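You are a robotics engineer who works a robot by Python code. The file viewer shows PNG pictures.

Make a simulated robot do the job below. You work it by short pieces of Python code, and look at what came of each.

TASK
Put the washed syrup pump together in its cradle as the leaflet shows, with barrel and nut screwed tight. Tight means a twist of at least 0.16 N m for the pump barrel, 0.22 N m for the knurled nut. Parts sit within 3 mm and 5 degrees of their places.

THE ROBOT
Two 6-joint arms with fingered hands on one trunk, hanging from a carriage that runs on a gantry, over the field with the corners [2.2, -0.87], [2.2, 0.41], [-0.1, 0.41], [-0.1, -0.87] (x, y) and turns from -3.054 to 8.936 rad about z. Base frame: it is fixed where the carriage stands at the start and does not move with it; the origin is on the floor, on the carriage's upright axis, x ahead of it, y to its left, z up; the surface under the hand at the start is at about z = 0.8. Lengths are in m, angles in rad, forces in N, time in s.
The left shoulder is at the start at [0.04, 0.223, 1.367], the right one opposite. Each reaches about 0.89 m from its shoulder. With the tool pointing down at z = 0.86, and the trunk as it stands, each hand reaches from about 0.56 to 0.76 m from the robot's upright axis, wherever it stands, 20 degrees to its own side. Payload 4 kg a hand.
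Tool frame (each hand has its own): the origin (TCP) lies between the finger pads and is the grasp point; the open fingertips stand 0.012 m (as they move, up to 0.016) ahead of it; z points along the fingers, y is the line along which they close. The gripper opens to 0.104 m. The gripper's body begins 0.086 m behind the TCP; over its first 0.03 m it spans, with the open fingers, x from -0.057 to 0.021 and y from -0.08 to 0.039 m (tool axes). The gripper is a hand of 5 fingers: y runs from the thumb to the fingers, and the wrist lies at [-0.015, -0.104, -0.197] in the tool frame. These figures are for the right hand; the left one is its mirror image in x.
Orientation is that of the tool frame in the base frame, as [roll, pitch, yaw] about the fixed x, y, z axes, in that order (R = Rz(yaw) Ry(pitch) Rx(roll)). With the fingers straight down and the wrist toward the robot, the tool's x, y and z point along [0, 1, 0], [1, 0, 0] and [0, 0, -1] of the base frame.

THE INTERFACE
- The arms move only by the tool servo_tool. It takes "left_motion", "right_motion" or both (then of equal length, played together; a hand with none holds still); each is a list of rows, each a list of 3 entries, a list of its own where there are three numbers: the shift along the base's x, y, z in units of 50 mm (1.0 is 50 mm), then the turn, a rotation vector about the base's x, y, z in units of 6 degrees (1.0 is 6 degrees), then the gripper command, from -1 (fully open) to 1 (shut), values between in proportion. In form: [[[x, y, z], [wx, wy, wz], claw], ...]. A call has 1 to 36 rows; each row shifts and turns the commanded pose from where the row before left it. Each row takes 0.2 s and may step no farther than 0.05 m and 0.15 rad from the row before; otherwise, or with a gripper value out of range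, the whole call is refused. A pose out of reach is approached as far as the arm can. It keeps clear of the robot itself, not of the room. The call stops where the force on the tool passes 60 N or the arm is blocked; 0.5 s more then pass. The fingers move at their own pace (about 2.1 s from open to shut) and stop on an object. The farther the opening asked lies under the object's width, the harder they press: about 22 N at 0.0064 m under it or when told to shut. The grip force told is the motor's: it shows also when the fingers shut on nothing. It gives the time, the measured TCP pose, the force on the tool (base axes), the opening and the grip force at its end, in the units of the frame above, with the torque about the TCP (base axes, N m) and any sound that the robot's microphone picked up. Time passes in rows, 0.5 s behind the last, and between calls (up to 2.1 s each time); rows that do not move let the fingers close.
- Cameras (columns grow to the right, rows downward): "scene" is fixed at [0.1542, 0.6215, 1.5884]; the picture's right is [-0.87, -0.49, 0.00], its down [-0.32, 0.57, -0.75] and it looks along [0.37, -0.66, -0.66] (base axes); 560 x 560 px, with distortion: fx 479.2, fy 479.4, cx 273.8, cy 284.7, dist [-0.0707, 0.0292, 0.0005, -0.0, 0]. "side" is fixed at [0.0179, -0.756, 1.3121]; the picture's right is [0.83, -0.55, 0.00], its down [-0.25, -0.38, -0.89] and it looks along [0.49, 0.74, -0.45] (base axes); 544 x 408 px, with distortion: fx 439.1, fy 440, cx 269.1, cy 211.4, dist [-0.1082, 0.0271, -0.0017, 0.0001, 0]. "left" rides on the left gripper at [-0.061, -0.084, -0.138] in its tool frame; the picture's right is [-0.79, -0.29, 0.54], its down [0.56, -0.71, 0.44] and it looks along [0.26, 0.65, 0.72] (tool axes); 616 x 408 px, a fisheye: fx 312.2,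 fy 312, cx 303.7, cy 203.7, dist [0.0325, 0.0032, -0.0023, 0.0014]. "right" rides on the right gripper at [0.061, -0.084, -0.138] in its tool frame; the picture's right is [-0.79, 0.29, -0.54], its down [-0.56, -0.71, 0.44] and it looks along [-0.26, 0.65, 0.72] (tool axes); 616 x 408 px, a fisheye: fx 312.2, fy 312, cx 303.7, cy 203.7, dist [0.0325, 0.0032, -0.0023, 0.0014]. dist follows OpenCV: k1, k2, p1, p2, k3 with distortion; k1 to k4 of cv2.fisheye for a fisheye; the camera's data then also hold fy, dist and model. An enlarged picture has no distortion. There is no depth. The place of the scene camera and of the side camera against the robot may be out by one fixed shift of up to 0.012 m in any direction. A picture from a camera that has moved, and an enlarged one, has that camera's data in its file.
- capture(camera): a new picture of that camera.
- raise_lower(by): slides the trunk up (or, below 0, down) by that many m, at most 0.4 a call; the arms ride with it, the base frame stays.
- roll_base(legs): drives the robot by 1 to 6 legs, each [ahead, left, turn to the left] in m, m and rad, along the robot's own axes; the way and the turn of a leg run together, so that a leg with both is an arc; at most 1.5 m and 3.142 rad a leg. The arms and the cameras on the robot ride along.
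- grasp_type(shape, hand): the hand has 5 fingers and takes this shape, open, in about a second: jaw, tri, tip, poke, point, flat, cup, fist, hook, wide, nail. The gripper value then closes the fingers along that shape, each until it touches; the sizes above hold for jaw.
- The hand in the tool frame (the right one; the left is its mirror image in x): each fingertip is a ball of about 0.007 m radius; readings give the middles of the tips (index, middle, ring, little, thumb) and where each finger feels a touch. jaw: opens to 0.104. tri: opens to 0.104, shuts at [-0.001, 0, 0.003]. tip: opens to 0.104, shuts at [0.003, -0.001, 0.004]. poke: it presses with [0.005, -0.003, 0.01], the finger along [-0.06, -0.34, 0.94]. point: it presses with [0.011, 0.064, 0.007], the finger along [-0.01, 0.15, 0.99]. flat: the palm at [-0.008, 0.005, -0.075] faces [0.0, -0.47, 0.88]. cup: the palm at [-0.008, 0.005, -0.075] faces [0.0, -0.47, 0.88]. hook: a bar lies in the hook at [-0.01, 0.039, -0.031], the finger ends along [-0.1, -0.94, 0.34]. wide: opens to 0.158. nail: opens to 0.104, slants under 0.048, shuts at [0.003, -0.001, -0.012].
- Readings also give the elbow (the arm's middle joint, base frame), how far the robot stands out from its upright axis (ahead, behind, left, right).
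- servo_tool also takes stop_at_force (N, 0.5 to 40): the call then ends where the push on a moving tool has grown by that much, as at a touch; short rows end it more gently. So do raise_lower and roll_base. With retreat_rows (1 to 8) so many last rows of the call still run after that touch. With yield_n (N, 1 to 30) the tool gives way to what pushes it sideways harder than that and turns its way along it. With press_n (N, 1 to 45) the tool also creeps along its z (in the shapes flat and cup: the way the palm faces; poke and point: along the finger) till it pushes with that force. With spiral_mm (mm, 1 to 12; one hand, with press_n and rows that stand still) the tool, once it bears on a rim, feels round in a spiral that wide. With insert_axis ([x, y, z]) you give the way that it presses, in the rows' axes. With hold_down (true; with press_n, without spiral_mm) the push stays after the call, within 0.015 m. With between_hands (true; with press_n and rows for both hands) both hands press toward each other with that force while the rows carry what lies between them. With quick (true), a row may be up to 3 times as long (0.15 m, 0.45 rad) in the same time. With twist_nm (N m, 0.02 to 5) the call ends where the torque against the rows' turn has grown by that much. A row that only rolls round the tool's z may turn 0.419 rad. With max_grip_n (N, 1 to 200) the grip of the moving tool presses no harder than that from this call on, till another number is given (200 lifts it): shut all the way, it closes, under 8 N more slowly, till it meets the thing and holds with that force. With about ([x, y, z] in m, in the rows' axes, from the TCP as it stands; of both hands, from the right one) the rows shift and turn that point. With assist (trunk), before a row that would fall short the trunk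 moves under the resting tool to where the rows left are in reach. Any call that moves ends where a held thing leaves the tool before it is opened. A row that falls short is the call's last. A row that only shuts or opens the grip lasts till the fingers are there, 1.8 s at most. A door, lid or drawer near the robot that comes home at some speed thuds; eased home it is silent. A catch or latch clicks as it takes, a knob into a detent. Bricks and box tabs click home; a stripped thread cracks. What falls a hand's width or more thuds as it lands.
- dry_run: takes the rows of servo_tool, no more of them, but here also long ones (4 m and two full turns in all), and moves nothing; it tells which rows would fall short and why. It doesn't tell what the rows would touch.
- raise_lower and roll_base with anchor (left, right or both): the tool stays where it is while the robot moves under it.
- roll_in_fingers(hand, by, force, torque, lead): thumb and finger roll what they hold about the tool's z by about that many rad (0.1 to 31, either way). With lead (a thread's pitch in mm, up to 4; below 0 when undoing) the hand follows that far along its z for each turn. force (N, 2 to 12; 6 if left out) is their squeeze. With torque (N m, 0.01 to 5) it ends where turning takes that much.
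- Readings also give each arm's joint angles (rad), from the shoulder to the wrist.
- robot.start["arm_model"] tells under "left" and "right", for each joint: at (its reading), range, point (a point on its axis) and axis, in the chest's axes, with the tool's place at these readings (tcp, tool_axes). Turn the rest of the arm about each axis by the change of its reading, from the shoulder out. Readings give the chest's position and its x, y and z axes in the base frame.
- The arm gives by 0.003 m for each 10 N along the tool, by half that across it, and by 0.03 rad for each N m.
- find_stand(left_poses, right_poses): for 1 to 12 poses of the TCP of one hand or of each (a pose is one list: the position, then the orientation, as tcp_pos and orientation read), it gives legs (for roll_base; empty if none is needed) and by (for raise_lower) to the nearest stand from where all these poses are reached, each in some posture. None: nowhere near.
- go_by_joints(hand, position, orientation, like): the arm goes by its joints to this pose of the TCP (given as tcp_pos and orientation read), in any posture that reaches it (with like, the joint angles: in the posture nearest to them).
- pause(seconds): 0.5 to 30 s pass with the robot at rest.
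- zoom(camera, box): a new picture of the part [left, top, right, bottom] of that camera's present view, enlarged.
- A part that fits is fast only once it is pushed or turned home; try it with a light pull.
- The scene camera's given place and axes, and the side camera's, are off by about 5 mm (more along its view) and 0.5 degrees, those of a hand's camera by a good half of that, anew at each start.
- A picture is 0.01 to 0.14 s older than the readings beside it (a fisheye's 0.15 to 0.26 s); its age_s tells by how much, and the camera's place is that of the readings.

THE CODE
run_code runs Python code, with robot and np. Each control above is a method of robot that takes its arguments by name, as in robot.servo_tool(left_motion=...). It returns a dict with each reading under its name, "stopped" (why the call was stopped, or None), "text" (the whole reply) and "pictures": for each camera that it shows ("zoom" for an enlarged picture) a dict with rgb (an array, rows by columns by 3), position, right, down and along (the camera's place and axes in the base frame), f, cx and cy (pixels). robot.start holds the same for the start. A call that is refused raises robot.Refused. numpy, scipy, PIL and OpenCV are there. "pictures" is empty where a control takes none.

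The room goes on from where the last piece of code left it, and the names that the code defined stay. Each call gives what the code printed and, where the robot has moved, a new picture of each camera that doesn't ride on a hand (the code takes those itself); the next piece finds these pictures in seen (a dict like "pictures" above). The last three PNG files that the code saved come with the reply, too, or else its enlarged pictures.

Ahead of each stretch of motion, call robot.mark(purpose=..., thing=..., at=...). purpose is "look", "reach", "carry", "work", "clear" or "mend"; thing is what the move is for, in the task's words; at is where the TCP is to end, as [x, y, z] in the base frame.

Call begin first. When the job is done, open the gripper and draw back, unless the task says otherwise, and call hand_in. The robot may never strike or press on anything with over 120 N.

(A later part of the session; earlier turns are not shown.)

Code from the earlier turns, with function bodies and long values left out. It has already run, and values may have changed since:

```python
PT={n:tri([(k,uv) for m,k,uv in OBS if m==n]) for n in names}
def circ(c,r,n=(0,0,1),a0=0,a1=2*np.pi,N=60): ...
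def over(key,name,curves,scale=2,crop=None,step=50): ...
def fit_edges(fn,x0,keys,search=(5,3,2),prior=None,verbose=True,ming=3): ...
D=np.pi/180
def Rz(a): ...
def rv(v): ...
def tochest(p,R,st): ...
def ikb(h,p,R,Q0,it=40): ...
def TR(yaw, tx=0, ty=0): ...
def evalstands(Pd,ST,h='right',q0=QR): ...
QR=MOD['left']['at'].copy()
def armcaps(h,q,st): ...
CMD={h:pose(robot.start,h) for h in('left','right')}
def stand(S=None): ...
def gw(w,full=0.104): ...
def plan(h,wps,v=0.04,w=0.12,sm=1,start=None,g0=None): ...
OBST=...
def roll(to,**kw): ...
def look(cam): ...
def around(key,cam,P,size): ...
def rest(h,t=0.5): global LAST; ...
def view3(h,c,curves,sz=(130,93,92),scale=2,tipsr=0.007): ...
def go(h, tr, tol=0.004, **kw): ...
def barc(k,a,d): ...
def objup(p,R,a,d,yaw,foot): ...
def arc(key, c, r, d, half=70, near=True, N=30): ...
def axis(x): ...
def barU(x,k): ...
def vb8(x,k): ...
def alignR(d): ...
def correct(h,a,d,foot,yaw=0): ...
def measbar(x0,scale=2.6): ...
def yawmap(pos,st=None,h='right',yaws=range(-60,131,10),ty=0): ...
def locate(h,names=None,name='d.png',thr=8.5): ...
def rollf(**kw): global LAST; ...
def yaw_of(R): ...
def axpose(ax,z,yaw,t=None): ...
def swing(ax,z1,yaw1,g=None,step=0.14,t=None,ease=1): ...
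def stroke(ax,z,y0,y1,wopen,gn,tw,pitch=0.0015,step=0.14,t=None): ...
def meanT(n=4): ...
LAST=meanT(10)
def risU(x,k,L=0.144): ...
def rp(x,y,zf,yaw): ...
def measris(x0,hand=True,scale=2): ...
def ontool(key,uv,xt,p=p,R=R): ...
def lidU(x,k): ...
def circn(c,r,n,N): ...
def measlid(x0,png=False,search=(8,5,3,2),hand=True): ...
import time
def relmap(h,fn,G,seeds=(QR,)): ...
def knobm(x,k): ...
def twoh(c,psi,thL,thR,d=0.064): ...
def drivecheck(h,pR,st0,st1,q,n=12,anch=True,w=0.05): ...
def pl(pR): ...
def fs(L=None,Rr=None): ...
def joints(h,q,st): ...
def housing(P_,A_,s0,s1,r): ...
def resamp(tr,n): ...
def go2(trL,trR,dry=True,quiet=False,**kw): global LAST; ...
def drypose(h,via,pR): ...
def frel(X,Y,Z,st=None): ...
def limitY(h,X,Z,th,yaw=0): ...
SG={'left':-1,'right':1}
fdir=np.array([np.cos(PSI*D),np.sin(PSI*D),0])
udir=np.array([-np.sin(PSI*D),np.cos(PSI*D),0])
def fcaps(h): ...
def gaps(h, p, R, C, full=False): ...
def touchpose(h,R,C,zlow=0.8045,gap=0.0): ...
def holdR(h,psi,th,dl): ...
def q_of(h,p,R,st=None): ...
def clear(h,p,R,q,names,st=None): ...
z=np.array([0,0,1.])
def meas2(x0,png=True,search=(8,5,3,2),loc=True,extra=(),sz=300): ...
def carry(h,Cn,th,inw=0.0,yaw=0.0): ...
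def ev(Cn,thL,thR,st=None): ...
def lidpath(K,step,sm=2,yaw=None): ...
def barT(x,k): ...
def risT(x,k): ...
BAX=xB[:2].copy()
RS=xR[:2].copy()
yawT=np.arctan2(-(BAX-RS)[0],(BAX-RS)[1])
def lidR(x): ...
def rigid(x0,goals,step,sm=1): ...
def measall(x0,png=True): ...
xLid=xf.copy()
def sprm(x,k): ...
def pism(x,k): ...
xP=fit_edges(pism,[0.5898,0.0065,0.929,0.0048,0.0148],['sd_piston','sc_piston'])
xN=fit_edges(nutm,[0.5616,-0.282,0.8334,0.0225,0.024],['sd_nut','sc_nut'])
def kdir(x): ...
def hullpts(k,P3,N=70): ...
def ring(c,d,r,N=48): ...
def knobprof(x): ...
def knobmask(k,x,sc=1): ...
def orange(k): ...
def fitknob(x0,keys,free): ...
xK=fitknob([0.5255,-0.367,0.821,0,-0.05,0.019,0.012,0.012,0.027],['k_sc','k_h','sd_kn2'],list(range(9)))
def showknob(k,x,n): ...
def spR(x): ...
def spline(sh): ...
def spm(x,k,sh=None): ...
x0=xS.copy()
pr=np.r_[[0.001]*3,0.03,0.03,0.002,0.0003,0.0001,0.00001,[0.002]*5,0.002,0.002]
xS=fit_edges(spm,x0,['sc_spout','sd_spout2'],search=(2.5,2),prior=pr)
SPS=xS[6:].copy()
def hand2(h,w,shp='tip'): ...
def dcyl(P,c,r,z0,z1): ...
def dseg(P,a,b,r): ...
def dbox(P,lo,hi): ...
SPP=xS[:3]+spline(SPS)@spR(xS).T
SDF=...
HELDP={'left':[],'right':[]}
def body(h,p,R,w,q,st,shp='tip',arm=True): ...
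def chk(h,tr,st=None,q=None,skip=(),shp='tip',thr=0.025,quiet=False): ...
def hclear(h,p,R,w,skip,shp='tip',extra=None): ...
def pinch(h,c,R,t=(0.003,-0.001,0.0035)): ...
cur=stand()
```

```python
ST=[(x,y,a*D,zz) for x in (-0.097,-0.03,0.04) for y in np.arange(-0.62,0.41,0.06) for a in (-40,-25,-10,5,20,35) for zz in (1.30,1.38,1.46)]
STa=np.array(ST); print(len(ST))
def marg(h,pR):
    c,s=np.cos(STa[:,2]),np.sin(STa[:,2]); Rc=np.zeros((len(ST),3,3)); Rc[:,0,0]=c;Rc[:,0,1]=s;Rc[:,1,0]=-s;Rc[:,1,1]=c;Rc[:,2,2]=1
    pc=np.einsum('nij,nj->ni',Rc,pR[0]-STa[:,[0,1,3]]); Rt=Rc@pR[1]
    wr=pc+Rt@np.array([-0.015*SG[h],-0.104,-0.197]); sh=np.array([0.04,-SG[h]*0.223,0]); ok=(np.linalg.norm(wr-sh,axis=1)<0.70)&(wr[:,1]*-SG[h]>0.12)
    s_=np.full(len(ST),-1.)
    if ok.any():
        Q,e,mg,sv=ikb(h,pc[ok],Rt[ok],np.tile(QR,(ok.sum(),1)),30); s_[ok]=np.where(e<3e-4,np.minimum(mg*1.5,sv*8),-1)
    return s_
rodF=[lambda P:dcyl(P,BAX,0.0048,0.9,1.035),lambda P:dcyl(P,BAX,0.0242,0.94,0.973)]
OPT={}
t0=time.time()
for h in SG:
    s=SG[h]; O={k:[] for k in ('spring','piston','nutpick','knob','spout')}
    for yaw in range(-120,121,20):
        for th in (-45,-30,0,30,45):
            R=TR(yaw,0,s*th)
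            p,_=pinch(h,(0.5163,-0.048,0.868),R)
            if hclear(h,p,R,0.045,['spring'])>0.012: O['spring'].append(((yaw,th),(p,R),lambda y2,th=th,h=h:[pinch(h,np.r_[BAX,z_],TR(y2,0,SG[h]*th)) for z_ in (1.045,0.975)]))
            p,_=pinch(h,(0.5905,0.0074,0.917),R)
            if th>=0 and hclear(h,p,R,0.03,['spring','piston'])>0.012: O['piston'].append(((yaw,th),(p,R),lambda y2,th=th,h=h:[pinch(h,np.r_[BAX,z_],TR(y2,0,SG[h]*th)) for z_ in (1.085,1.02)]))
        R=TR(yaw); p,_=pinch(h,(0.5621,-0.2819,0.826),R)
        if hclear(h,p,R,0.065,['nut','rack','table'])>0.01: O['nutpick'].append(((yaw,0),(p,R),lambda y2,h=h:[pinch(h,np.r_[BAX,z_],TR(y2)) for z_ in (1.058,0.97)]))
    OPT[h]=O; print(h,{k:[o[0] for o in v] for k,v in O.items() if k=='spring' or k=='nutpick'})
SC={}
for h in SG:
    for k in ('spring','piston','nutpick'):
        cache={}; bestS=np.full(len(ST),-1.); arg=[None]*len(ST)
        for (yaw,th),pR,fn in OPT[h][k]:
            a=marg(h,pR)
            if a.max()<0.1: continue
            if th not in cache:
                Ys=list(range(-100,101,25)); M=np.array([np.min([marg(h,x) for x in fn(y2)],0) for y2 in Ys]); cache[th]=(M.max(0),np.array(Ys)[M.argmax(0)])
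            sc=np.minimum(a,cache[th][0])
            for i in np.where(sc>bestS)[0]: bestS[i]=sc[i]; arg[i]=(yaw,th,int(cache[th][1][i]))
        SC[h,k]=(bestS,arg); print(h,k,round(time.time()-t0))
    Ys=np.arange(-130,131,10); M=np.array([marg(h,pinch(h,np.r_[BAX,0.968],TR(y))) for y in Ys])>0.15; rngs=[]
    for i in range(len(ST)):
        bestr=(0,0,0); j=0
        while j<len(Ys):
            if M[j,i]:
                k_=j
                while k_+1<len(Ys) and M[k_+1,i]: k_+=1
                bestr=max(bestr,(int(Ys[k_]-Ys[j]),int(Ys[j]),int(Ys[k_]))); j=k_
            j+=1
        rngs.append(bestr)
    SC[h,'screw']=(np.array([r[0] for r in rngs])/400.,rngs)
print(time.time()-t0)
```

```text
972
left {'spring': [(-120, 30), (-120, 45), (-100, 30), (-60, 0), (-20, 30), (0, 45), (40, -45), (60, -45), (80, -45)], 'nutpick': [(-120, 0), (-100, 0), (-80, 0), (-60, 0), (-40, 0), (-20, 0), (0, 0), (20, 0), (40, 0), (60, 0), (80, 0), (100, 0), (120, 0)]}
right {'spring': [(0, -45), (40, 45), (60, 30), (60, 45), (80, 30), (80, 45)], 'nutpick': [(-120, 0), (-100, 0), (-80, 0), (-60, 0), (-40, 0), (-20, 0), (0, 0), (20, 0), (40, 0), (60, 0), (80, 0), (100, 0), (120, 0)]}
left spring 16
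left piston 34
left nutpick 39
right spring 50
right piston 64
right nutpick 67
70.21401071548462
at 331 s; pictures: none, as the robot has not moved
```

```python
dK=kdir(xK); cK=xK[:3]+0.0062*dK
def knobR(h,sgn,al):
    # pinch axis level and across the knob; tool leans by al (deg) from the vertical so that it points toward the neck's side
    y=sgn*np.array([-np.sin(xK[3]),np.cos(xK[3]),0]); hz=np.array([np.cos(xK[3]),np.sin(xK[3]),0]); zt=hz*np.sin(al*D)-z*np.cos(al*D); return np.c_[np.cross(y,zt),y,zt]
def upR(d): # rotation that takes d straight down
    a=np.cross(d,-z); return rv(a/np.linalg.norm(a)*np.arccos(-d[2]))
RSp=spR(xS); SPT=np.r_[RS,0.961]; RSt=Rz(np.pi+yawT*0)
def spoutpose(h,c,Rs,th,a=0.016):
    # hand leans th (deg) toward the nozzle, in the spout's own frame; tool y across the spout, fingers on the side away from the lid at the pick
    Rl=Rz(np.pi/2)@TR(0,0,th); return pinch(h,c+Rs@np.array([a,0,0.0423]),Rs@Rl,(-0.002,-0.001,0.0035))
for h in SG:
    bestS=np.full(len(ST),-1.); arg=[None]*len(ST)
    for sgn in (1,-1):
        for al in (0,15,30,45,60):
            R=knobR(h,sgn,al); p,_=pinch(h,cK,R); cl=hclear(h,p,R,0.056,['knob','table','rack']); cl2=hclear(h,p,R,0.056,[o for o in SDF if o not in('table','rack')])
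            a=marg(h,(p,R)); print(h,'knob',sgn,al,round(cl,3),round(cl2,3),a.max().round(2))
            if cl<0.008 or cl2<0.003 or a.max()<0.1: continue
            Ru=upR(dK)@R; Ys=list(range(-180,180,30)); M=np.array([np.min([marg(h,pinch(h,np.r_[BAX,z_],Rz(y2*D)@Ru)) for z_ in (1.065,1.02)],0) for y2 in Ys])
            sc=np.minimum(a,M.max(0))
            for i in np.where(sc>bestS)[0]: bestS[i]=sc[i]; arg[i]=(sgn,al,Ys[M[:,i].argmax()])
    SC[h,'knob']=(bestS,arg)
    bestS=np.full(len(ST),-1.); arg=[None]*len(ST); SC[h,'sp_pick']=(bestS.copy(),list(arg)); SC[h,'sp_place']=(bestS.copy(),list(arg))
    for th in (0,10,20,30):
        p,R=spoutpose(h,xS[:3],RSp,th); cl=hclear(h,p,R,0.03,['spout','spring'],'tri'); p2,R2=spoutpose(h,SPT,RSt,th)
        cl2=hclear(h,p2,R2,0.03,['spout','spring','piston'],'tri',rodF); cl3=hclear(h,p2,R2,0.03,['spout','spring','piston'],'tri',[lambda P:dcyl(P,BAX,0.02,1.035,1.05)])
        a=marg(h,(p,R)); b=np.minimum(marg(h,(p2,R2)),marg(h,(p2+0.025*z,R2))); print(h,'spout',th,'yaw',round(yaw_of(R)),round(yaw_of(R2)),'tool z',R[:,2].round(2),round(cl,3),round(cl2,3),round(cl3,3),a.max().round(2),b.max().round(2))
        if cl<0.008: continue
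        for key,sc in (('spout',np.minimum(a,b)),('sp_pick',a),('sp_place',b)):
            if key=='spout': B,A=bestS,arg
            else: B,A=SC[h,key]
            for i in np.where(sc>B)[0]: B[i]=sc[i]; A[i]=th
    SC[h,'spout']=(bestS,arg)
def top(h,keys,n=5,freez=False):
    M=np.array([SC[h,k][0] for k in keys])
    if freez: M=np.repeat(M.reshape(len(keys),-1,3).max(2),3,axis=1)
    print(h,keys,'free trunk' if freez else '')
    for i in np.argsort(-(M.min(0)+0.1*M.mean(0)))[:n*(3 if freez else 1):3 if freez else 1]: print('  ',np.round([STa[i,0],STa[i,1],STa[i,2]/D,STa[i,3]],2),M[:,i].round(2),[] if freez else [SC[h,k][1][i] for k in keys])
for h in SG:
    top(h,['spring','piston']); top(h,['nutpick','screw','knob','spout']); top(h,['spring','piston','nutpick','screw','knob','spout']); top(h,['spring','piston','nutpick','screw','knob','spout'],freez=True)
```

```text
left knob 1 0 0.016 0.012 0.67
left knob 1 15 0.02 0.012 0.74
left knob 1 30 0.006 0.011 0.61
left knob 1 45 -0.012 0.009 0.57
left knob 1 60 -0.02 -0.009 0.22
left knob -1 0 0.02 0.012 0.88
left knob -1 15 0.024 0.01 0.88
left knob -1 30 0.026 0.009 0.82
left knob -1 45 0.027 0.008 0.76
left knob -1 60 0.017 0.007 0.6
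left spout 0 yaw -1 -90 tool z [ 0.    0.37 -0.93] 0.012 0.017 -0.003 0.93 0.65
left spout 10 yaw -1 -90 tool z [ 0.01  0.53 -0.85] 0.018 0.021 0.003 0.91 0.74
left spout 20 yaw -1 -90 tool z [ 0.01  0.67 -0.74] 0.017 0.023 0.01 0.9 0.74
left spout 30 yaw -1 -90 tool z [ 0.01  0.79 -0.62] 0.016 0.025 0.014 0.88 0.85
right knob 1 0 -0.005 0.012 0.87
right knob 1 15 0.029 0.01 0.89
right knob 1 30 0.03 0.009 0.86
right knob 1 45 0.03 0.008 0.82
right knob 1 60 0.016 0.007 0.68
right knob -1 0 0.023 0.012 0.86
right knob -1 15 0.023 0.012 0.92
right knob -1 30 0.006 0.011 0.91
right knob -1 45 -0.012 0.009 0.8
right knob -1 60 -0.02 -0.009 0.41
right spout 0 yaw -1 -90 tool z [ 0.    0.37 -0.93] 0.008 0.013 -0.008 0.85 0.52
right spout 10 yaw -1 -90 tool z [ 0.01  0.53 -0.85] 0.018 0.016 -0.003 0.85 0.63
right spout 20 yaw -1 -90 tool z [ 0.01  0.67 -0.74] 0.017 0.02 0.003 0.78 0.84
right spout 30 yaw -1 -90 tool z [ 0.01  0.79 -0.62] 0.014 0.022 0.009 0.71 0.86
left ['spring', 'piston'] 
   [ -0.1   -0.08 -25.     1.38] [0.74 0.68] [(-20, 30, -50), (20, 45, -50)]
   [ -0.1   -0.02 -40.     1.46] [0.68 0.68] [(-60, 0, -100), (40, 30, -75)]
   [ -0.1  -0.2 -10.    1.3] [0.73 0.67] [(0, 45, -25), (0, 45, -25)]
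   [ -0.1   -0.08 -25.     1.3 ] [0.71 0.66] [(0, 45, -50), (-20, 45, -50)]
   [ 0.04 -0.44 20.    1.3 ] [0.67 0.66] [(0, 45, 0), (20, 45, 0)]
left ['nutpick', 'screw', 'knob', 'spout'] 
   [ -0.1   -0.5  -10.     1.38] [0.45 0.48 0.47 0.52] [(-40, 0, -75), (190, -100, 90), (-1, 15, -180), 0]
   [ -0.03  -0.5  -10.     1.46] [0.49 0.52 0.44 0.49] [(-40, 0, -100), (210, -110, 100), (-1, 15, -180), 0]
   [ -0.1   -0.56 -10.     1.38] [0.41 0.48 0.41 0.46] [(-40, 0, -75), (190, -90, 100), (-1, 15, -150), 0]
   [-0.03 -0.62  5.    1.38] [0.48 0.5  0.51 0.4 ] [(-20, 0, 50), (200, -80, 120), (-1, 60, 150), 20]
   [ -0.1   -0.5  -10.     1.46] [0.4  0.57 0.42 0.44] [(0, 0, 50), (230, -110, 120), (-1, 30, -180), 0]
left ['spring', 'piston', 'nutpick', 'screw', 'knob', 'spout'] 
   [-0.03 -0.62  5.    1.3 ] [0.49 0.49 0.43 0.4  0.47 0.39] [(40, -45, 0), (60, 45, 100), (-60, 0, -25), (160, -70, 90), (-1, 60, 60), 20]
   [ -0.1   -0.32 -25.     1.46] [0.49 0.5  0.44 0.52 0.36 0.42] [(-60, 0, 25), (40, 30, -75), (-40, 0, 25), (210, -130, 80), (-1, 15, 150), 0]
   [ 0.04 -0.62  5.    1.38] [0.58 0.42 0.35 0.45 0.46 0.44] [(40, -45, 25), (60, 30, -25), (-60, 0, -50), (180, -80, 100), (-1, 60, 30), 10]
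   [ 0.04 -0.56  5.    1.38] [0.43 0.49 0.48 0.48 0.32 0.32] [(40, -45, 0), (60, 45, -25), (-60, 0, -75), (190, -90, 100), (-1, 60, 30), 0]
   [ -0.1   -0.44 -10.     1.38] [0.34 0.52 0.46 0.45 0.3  0.4 ] [(-60, 0, -75), (60, 45, 100), (-40, 0, -75), (180, -100, 80), (-1, 15, -180), 0]
left ['spring', 'piston', 'nutpick', 'screw', 'knob', 'spout'] free trunk
   [ -0.03  -0.5  -10.     1.38] [0.52 0.45 0.49 0.52 0.44 0.49] []
   [ 0.04 -0.62  5.    1.46] [0.58 0.43 0.5  0.57 0.49 0.44] []
   [ -0.1  -0.5 -10.    1.3] [0.54 0.42 0.45 0.57 0.5  0.52] []
   [-0.03 -0.62  5.    1.46] [0.49 0.49 0.48 0.5  0.51 0.4 ] []
   [ -0.1   -0.32 -25.     1.3 ] [0.49 0.5  0.44 0.52 0.37 0.42] []
right ['spring', 'piston'] 
   [-0.03 -0.08 35.    1.46] [0.63 0.64] [(60, 30, 75), (40, 30, 75)]
   [-0.1  -0.08 35.    1.38] [0.62 0.63] [(60, 30, 75), (20, 30, 75)]
   [-0.1   0.04 20.    1.3 ] [0.63 0.62] [(40, 45, 50), (0, 45, 50)]
   [ 0.04 -0.14 35.    1.46] [0.62 0.61] [(40, 45, 75), (40, 45, 75)]
   [-0.1  -0.14 35.    1.38] [0.61 0.61] [(60, 30, 50), (20, 45, 50)]
right ['nutpick', 'screw', 'knob', 'spout'] 
   [-0.03  0.16 20.    1.46] [0.42 0.55 0.32 0.33] [(-80, 0, 100), (220, -90, 130), (-1, 15, -120), 20]
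   [-0.03  0.22  5.    1.38] [0.56 0.35 0.33 0.3 ] [(-60, 0, 75), (140, -40, 100), (-1, 15, -150), 20]
   [-0.1   0.16 20.    1.38] [0.5  0.48 0.44 0.29] [(-60, 0, 100), (190, -70, 120), (-1, 15, -120), 30]
   [0.04 0.22 5.   1.46] [0.47 0.38 0.43 0.28] [(-60, 0, 75), (150, -40, 110), (-1, 15, -120), 10]
   [-0.1   0.04 35.    1.46] [0.46 0.5  0.39 0.27] [(-60, 0, -25), (200, -70, 130), (-1, 15, 150), 30]
right ['spring', 'piston', 'nutpick', 'screw', 'knob', 'spout'] 
   [-0.1   0.04 35.    1.46] [0.32 0.44 0.46 0.5  0.39 0.27] [(0, -45, 50), (-40, 30, 75), (-60, 0, -25), (200, -70, 130), (-1, 15, 150), 30]
   [-0.1   0.16 20.    1.38] [0.27 0.49 0.5  0.48 0.44 0.29] [(0, -45, 25), (-20, 45, 50), (-60, 0, 100), (190, -70, 120), (-1, 15, -120), 30]
   [0.04 0.22 5.   1.38] [0.53 0.5  0.41 0.35 0.44 0.25] [(40, 45, 50), (-20, 45, 50), (-100, 0, 100), (140, -30, 110), (-1, 15, -120), 20]
   [-0.03  0.22  5.    1.3 ] [0.39 0.54 0.48 0.32 0.45 0.24] [(40, 45, 50), (0, 30, 50), (-100, 0, 75), (130, -40, 90), (-1, 0, -120), 30]
   [-0.03  0.16 20.    1.46] [0.23 0.54 0.42 0.55 0.32 0.33] [(0, -45, 50), (-20, 30, 75), (-80, 0, 100), (220, -90, 130), (-1, 15, -120), 20]
right ['spring', 'piston', 'nutpick', 'screw', 'knob', 'spout'] free trunk
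   [-0.03  0.16 20.    1.46] [0.45 0.54 0.42 0.55 0.32 0.33] []
   [0.04 0.28 5.   1.3 ] [0.39 0.54 0.46 0.52 0.37 0.31] []
   [-0.03  0.22  5.    1.3 ] [0.39 0.6  0.56 0.38 0.45 0.3 ] []
   [-0.1   0.16 20.    1.38] [0.43 0.58 0.5  0.52 0.44 0.29] []
   [0.04 0.22 5.   1.38] [0.53 0.59 0.47 0.38 0.44 0.28] []
at 331 s; pictures: none, as the robot has not moved
```

```python
ST=[(x,y,a*D,zz) for x in (-0.097,-0.05) for y in np.arange(-0.50,-0.25,0.03) for a in (-35,-30,-25,-20,-15,-10) for zz in (1.34,1.40,1.46)]
STa=np.array(ST); h='left'; SC={}
def opt(key,cands):
    B=np.full(len(ST),-1.); A=[None]*len(ST)
    for lab,PR in cands:
        sc=np.min([marg(h,x) for x in PR],0)
        for i in np.where(sc>B)[0]: B[i]=sc[i]; A[i]=lab
    SC[h,key]=(B,A)
cs=[]
for yaw in range(-80,11,10):
    row=[]
    for th in (0,10,20,30,40):
        R=TR(yaw,0,-th); p,_=pinch(h,(0.5163,-0.048,0.869),R); cl=hclear(h,p,R,0.042,['spring']); row.append(round(float(cl),3))
        if cl>0.012: cs.append(((yaw,th),[(p,R)]+[pinch(h,np.r_[BAX,z_],R) for z_ in (1.045,0.975)]))
    print(yaw,row)
opt('spring',cs)
opt('piston',[((yaw,th),[pinch(h,c,TR(yaw,0,-th)) for c in ((0.5905,0.0074,0.917),np.r_[BAX,1.085],np.r_[BAX,1.02])]) for yaw in (-60,-40,-20,0,20,40) for th in (0,15,30)])
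opt('nutpick',[((yaw,y2),[pinch(h,(0.5621,-0.2819,0.826),TR(yaw))]+[pinch(h,np.r_[BAX,z_],TR(y2)) for z_ in (1.058,0.97)]) for yaw in (-60,-40,-20) for y2 in (-90,-60,-30,0,30)])
opt('knob',[((al,y2),[pinch(h,cK,knobR(h,-1,al))]+[pinch(h,np.r_[BAX,z_],Rz(y2*D)@upR(dK)@knobR(h,-1,al)) for z_ in (1.065,1.02)]) for al in (15,30,45) for y2 in (0,30,60,90,120,150)])
opt('spout',[(th,[spoutpose(h,xS[:3],RSp,th),spoutpose(h,SPT,RSt,th),spoutpose(h,SPT+0.025*z,RSt,th)]) for th in (0,10,20)])
Ys=np.arange(-140,121,10); M=np.array([marg(h,pinch(h,np.r_[BAX,0.968],TR(y))) for y in Ys])>0.15; rngs=[]
for i in range(len(ST)):
    bestr=(0,0,0); j=0
    while j<len(Ys):
        if M[j,i]:
            k_=j
            while k_+1<len(Ys) and M[k_+1,i]: k_+=1
            bestr=max(bestr,(int(Ys[k_]-Ys[j]),int(Ys[j]),int(Ys[k_]))); j=k_
        j+=1
    rngs.append(bestr)
SC[h,'screw']=(np.array([r[0] for r in rngs])/400.,rngs)
top(h,['spring','piston','nutpick','screw','knob','spout'],n=12)
```

```text
-80 [0.005, 0.018, 0.015, 0.003, -0.0]
-70 [0.009, 0.023, 0.009, -0.005, -0.006]
-60 [0.013, 0.022, 0.005, -0.012, -0.015]
-50 [0.01, 0.016, 0.001, -0.014, -0.02]
-40 [0.004, 0.014, -0.001, -0.011, -0.013]
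-30 [-0.003, 0.01, 0.006, 0.002, -0.0]
-20 [-0.009, 0.003, 0.015, 0.013, 0.009]
-10 [-0.015, -0.004, 0.007, 0.018, 0.02]
0 [-0.017, -0.01, -0.0, 0.011, 0.022]
10 [-0.017, -0.016, -0.007, 0.003, 0.014]
left ['spring', 'piston', 'nutpick', 'screw', 'knob', 'spout'] 
   [ -0.1   -0.44 -10.     1.4 ] [0.32 0.37 0.45 0.48 0.3  0.4 ] [(-20, 20), (20, 0), (-40, 30), (190, -100, 90), (15, 60), 0]
   [ -0.1   -0.35 -20.     1.46] [0.3  0.39 0.43 0.52 0.3  0.39] [(-50, 10), (20, 0), (-40, -90), (210, -120, 90), (15, 60), 0]
   [ -0.05  -0.44 -10.     1.46] [0.29 0.5  0.44 0.52 0.29 0.38] [(-20, 20), (40, 0), (-40, -90), (210, -110, 100), (15, 60), 0]
   [ -0.1   -0.29 -25.     1.46] [0.29 0.39 0.42 0.52 0.3  0.35] [(-60, 10), (20, 0), (-40, 30), (210, -130, 80), (15, 30), 0]
   [ -0.1   -0.26 -30.     1.46] [0.28 0.32 0.47 0.55 0.34 0.38] [(-80, 10), (20, 0), (-40, 30), (220, -140, 80), (15, 30), 0]
   [ -0.1   -0.38 -15.     1.4 ] [0.33 0.32 0.43 0.48 0.27 0.35] [(-50, 10), (20, 0), (-60, -90), (190, -110, 80), (15, 60), 0]
   [ -0.05  -0.35 -20.     1.46] [0.26 0.35 0.4  0.55 0.27 0.35] [(-70, 10), (40, 0), (-60, 30), (220, -130, 90), (15, 30), 0]
   [ -0.1   -0.41 -15.     1.4 ] [0.25 0.27 0.46 0.48 0.35 0.44] [(-50, 10), (40, 0), (-40, -90), (190, -110, 80), (15, 60), 0]
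   [ -0.05  -0.44 -10.     1.4 ] [0.25 0.31 0.45 0.48 0.28 0.38] [(-60, 10), (40, 0), (-60, -90), (190, -110, 80), (15, 60), 0]
   [ -0.1   -0.38 -15.     1.46] [0.31 0.5  0.32 0.52 0.24 0.36] [(-20, 20), (20, 0), (-20, -90), (210, -110, 100), (30, 30), 0]
   [ -0.05  -0.38 -15.     1.46] [0.28 0.41 0.43 0.52 0.24 0.32] [(-50, 10), (40, 0), (-60, -90), (210, -120, 90), (15, 30), 0]
   [ -0.1   -0.32 -20.     1.4 ] [0.38 0.31 0.38 0.48 0.24 0.3 ] [(-70, 10), (20, 0), (-60, -90), (190, -120, 70), (15, 30), 0]
at 331 s; pictures: none, as the robot has not moved
```

```python
st3=(-0.097,-0.30,-25*D,stand()[3])
pl_,Rl=CMD['left']; pr_,Rr=CMD['right']
pAnc=(np.array([0.475,0.045,0.965]),TR(-45,0,-20))
TL=plan('left',[(pl_+0.028*udir-0.002*z,Rl,None,0.012),(pl_+0.05*udir+0.02*z+0.005*fdir,TR(0,0,-45),None,0.02),(pAnc[0],pAnc[1],gw(0.044),0.03)],sm=2)
pPark=(frel(0.34,-0.17,-0.54),TR(8,0,40))
TRr=plan('right',[(pr_-0.028*udir-0.002*z,Rr,None,0.012),(pr_-0.06*udir-0.03*fdir,Rr,None,0.025),(pPark[0],pPark[1],None,0.035)],sm=2)
print(len(TL),len(TRr))
qL=chk('left',TL); qR=chk('right',TRr)
def drivechk(h,pR,st0,st1,q,anch,w=0.05,n=12,shp='tip'):
    pc0,Rc0=tochest(*pR,st0); o=[]; worst={}
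    for f in np.linspace(0,1,n+1):
        st=tuple(np.array(st0)+(np.array(st1)-np.array(st0))*f)
        if anch: p,R=pR; pc,Rc=tochest(p,R,st)
        else: pc,Rc=pc0,Rc0; p=Rz(st[2])@pc+[st[0],st[1],st[3]]; R=Rz(st[2])@Rc
        Q,e,mg,sv=ikb(h,pc[None],Rc[None],q[None],30); q=Q[0]; o.append('%.2f/%.3f'%(mg[0] if e[0]<3e-4 else -1,sv[0]))
        P,r,nm=body(h,p,R,w,q,st,shp)
        for k,fn in list(SDF.items())+[('sidecam',lambda P:np.linalg.norm(P-[0.018,-0.756,1.312],axis=1))]:
            d=(fn(P)-r); 
            if k not in worst or d.min()<worst[k][0]: worst[k]=(round(float(d.min()),3),str(nm[d.argmin()]))
    print(h,o,{k:v for k,v in worst.items() if v[0]<0.08 or k=='sidecam'},q.round(2),p.round(3)); return q
qL3=drivechk('left',pAnc,stand(),st3,qL,True); qR3=drivechk('right',pPark,stand(),st3,qR,False)
RSPR=TR(-63,0,-10); pSpr=pinch('left',(0.5163,-0.048,0.869),RSPR)[0]
tr=plan('left',[(pSpr+[0.012,0.012,0.05],RSPR,None),(pSpr+[0,0,0.02],RSPR,None),(pSpr,RSPR,None)],start=pAnc,g0=gw(0.044))
chk('left',tr,st=st3,q=qL3)
```

```text
16 12
left rows 15 margin 0.11 sv 0.055 ikerr 0.0000 dq 0.10 q [ 0.72 -0.03  0.    0.82  0.69 -1.39 -0.87] {'lid': (0.0004, 'ix1', 0), 'barrel': (0.0131, 'ix2', 0)}
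right rows 11 margin 0.10 sv 0.089 ikerr 0.0000 dq 0.10 q [-0.43  0.15  0.    1.98  0.81 -0.87  0.04] {'lid': (0.0012, 'ix2', 0), 'riser': (0.0202, 'th2', 0)}
left ['0.17/0.055', '0.24/0.063', '0.32/0.070', '0.39/0.074', '0.48/0.078', '0.56/0.080', '0.61/0.080', '0.65/0.079', '0.69/0.077', '0.75/0.073', '0.82/0.069', '0.90/0.064', '0.97/0.059'] {'lid': (0.051, 'ix2'), 'barrel': (0.074, 'ix2'), 'sidecam': (0.599, 'upper')} [-0.1   1.02  0.    1.25  1.81 -1.04 -0.82] [0.475 0.045 0.965]
right ['0.35/0.089', '0.35/0.089', '0.35/0.089', '0.35/0.089', '0.35/0.089', '0.35/0.089', '0.35/0.089', '0.35/0.089', '0.35/0.089', '0.35/0.089', '0.35/0.089', '0.35/0.089', '0.35/0.089'] {'sidecam': (0.189, 'wr5')} [-0.43  0.15  0.    1.98  0.81 -0.87  0.04] [ 0.139 -0.598  0.923]
left rows 6 margin 0.76 sv 0.041 ikerr 0.0000 dq 0.15 q [ 0.38  0.6   0.    0.8   1.28 -1.2  -1.26] {'spring': (0.0082, 'th2', 6), 'piston': (0.0204, 'lt1', 5)}
at 331 s; pictures: none, as the robot has not moved
```

```python
robot.mark(purpose='clear',thing='lid',at=list(pAnc[0]))
S=go2(TL,TRr)
if S is not None and not S['stopped']:
    robot.mark(purpose='reach',thing='spring',at=list(pSpr))
    S=roll(st3[:3],anchor='left'); print(S['left_joint angles'])
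    rest('left'); look('left'); locate('left'); look('side'); look('scene')
    c=np.array([0.5163,-0.048,0.84])
    spc=lambda k,x=(0.5163,-0.048): [(circ([x[0],x[1],0.873],0.012),(255,0,0)),(circ([x[0],x[1],0.8025],0.012),(255,0,0))]
    around('sd','side',c+[-0.02,0,0.04],130); over('sd','a.png',spc('sd')+[(c_,(0,255,0)) for c_ in lidU(xLid,'sd')+pism(xP,'sd')],scale=2)
    around('h','left',c+[0,0,0.02],260); over('h','b.png',spc('h')+[(c_,(0,255,0)) for c_ in lidU(xLid,'h')+pism(xP,'h')],scale=2)
```

```text
t=334.2 left p [0.4755 0.0457 0.9646] err mm [ 0.5  0.7 -0.4] deg [0.38 0.13 0.14] F [0.3, -1.1, -0.2] T [-0.02, -0.02, 0.01] w 0.045 ff 0.1 stopped None
    ["left joints allow a turn about the tool's z of: [0.175, -1.396]", "right joints allow a turn about the tool's z of: [0.873, -2.269]"]
t=334.2 right p [ 0.2629 -0.2801  0.9216] err mm [-0.5 -1.  -1.1] deg [0.19 0.23 0.15] F [-0.4, 0.3, -1.0] T [-0.01, 0.0, 0.0] w 0.0499 ff 0.1 stopped None
    ["left joints allow a turn about the tool's z of: [0.175, -1.396]", "right joints allow a turn about the tool's z of: [0.873, -2.269]"]
base [-0.0978, -0.3017, -0.439] [-0.0982, -0.3028, 1.4629] [[0.9071, -0.4209, 0.0], [0.4209, 0.9071, 0.0001], [0.0, -0.0001, 1.0]] None [0.4738 0.045  0.9638] [ 0.1415 -0.5996  0.923 ]
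[-0.101, 1.021, 0.0, 1.246, 1.796, -1.04, -0.81]
t=339.9 left p [0.4738 0.045  0.9638] err mm [0. 0. 0.] deg [-0.08 -0.08 -0.02] F [0.0, 0.4, -0.2] T [0.02, 0.03, 0.0] w 0.0445 ff 0.1 stopped None
    ['left_mean force: [-0.14, 0.11, 0.32]']
locate [0.4742 0.0444 0.9646] -read [ 0.4 -0.6  0.8] -cmd [ 0.4 -0.6  0.8] [('c_pp', 0.2), ('c_mp', 0.5), ('k_pp', 0.1), ('w2', 0.3)]
at 340 s; pictures: scene, side, d.png, a.png, b.png
```

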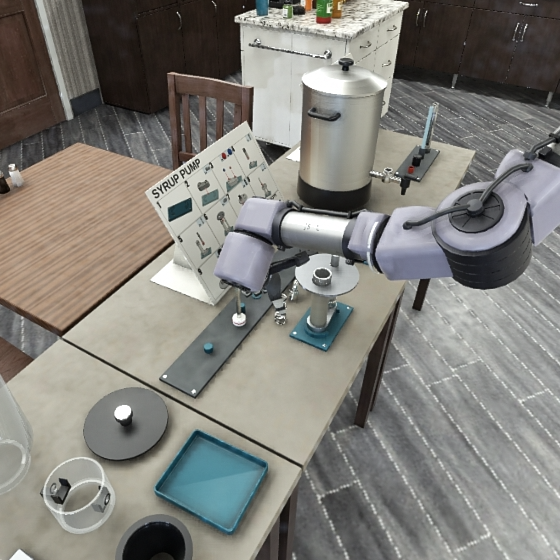

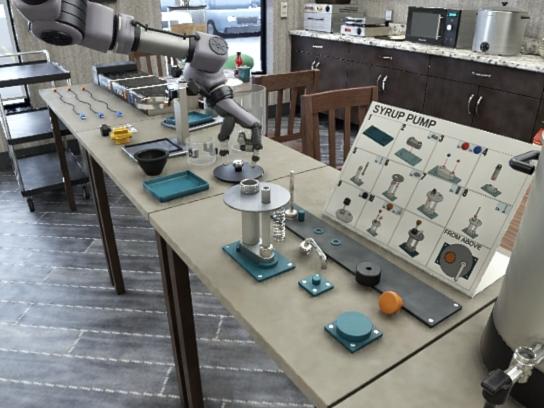

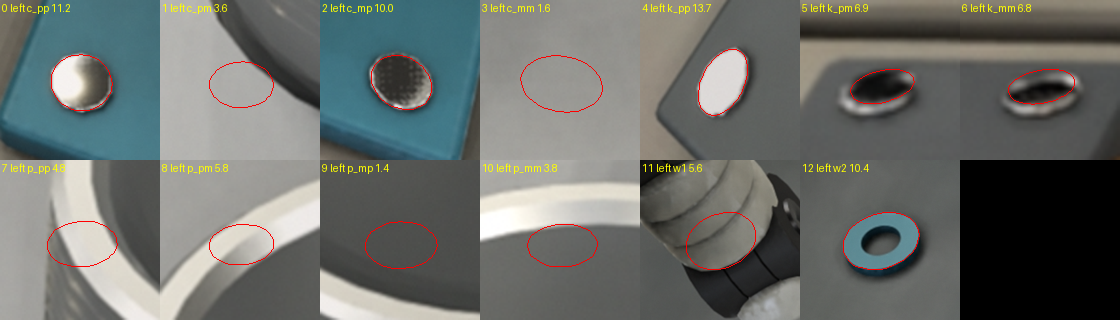

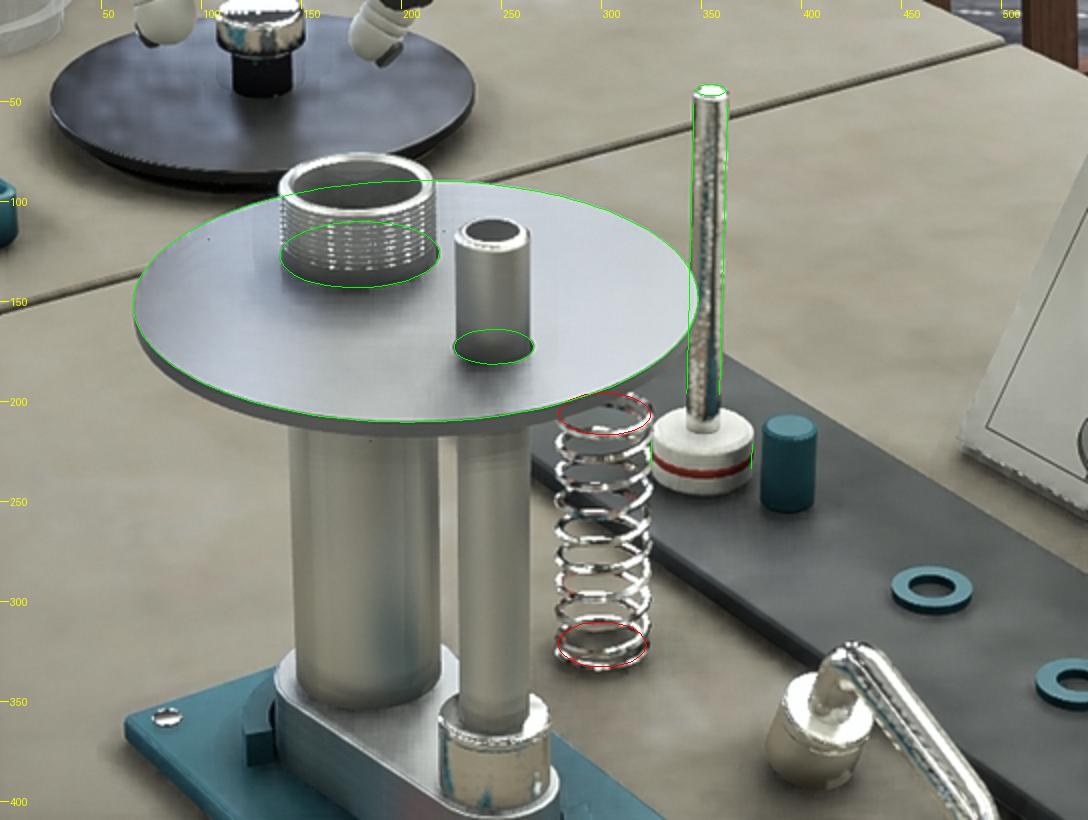

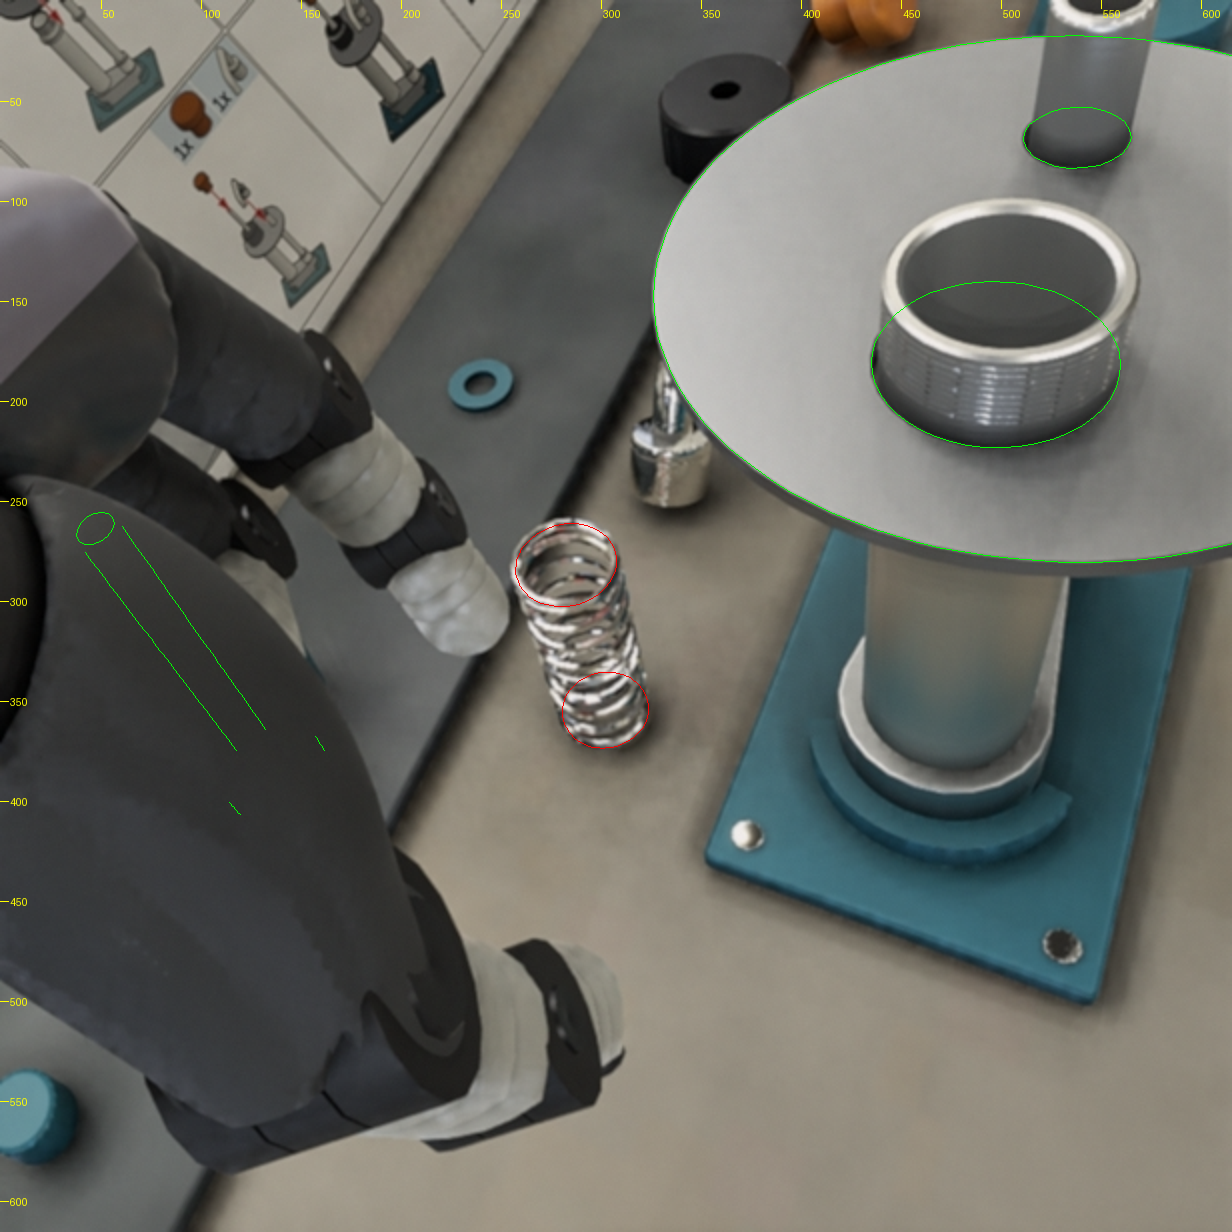

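```python
pSpr=pinch('left',(0.5163,-0.048,0.8683),RSPR)[0]
tr=plan('left',[(pSpr+[0.004,0.03,0.062],RSPR,None,0.03),(pSpr+[0.002,0.003,0.026],RSPR,None,0.02),(pSpr+[0,0,0.012],RSPR,None,0.01),(pSpr,RSPR,None,0.007)],sm=2)
chk('left',tr)
S=go('left',tr)
rest('left'); look('left'); locate('left')
tips=view3('left',np.array([0.5163,-0.048,0.86]),spc,sz=(200,70,70))
print(tips[[0,4]],tips[[0,4]].mean(0),LAST['left_fingertips'])
```

```text
left rows 11 margin 0.73 sv 0.038 ikerr 0.0000 dq 0.13 q [ 0.39  0.61  0.    0.77  1.28 -1.2  -1.28] {'spring': (0.0082, 'th2', 11), 'piston': (0.0206, 'lt1', 6)}
t=342.5 left p [ 0.5206 -0.049   0.8707] err mm [ 0.7 -1.7 -0.5] deg [0.12 0.09 0.13] F [-0.4, -0.7, -0.1] T [0.0, -0.02, -0.02] w 0.0445 ff 0.0 stopped None
    ["left joints allow a turn about the tool's z of: [0.0, -2.793]"]
t=343.0 left p [ 0.5203 -0.0489  0.8706] err mm [ 0.4 -1.6 -0.6] deg [0.17 0.12 0.18] F [-0.4, -0.6, 0.6] T [0.04, 0.03, 0.03] w 0.0445 ff 0.1 stopped None
    ['left_mean force: [-0.43, 0.06, 0.24]']
locate [ 0.5202 -0.0472  0.8718] -read [-0.1  1.7  1.2] -cmd [0.2 0.1 0.6] [('c_pp', 0.2), ('c_mp', 0.7), ('k_pm', 0.4)]
[[ 0.5251 -0.0762  0.8687]
 [ 0.5063 -0.0209  0.8687]] [ 0.5157 -0.0486  0.8687] [[-0.0083, 0.0281, 0.0045], [0.0094, -0.0037, -0.0472], [0.0261, -0.0066, -0.0554], [0.0429, -0.0101, -0.0602], [0.0002, -0.0297, 0.0032]]
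at 343 s; pictures: scene, side, a.png, b.png, c.png
```

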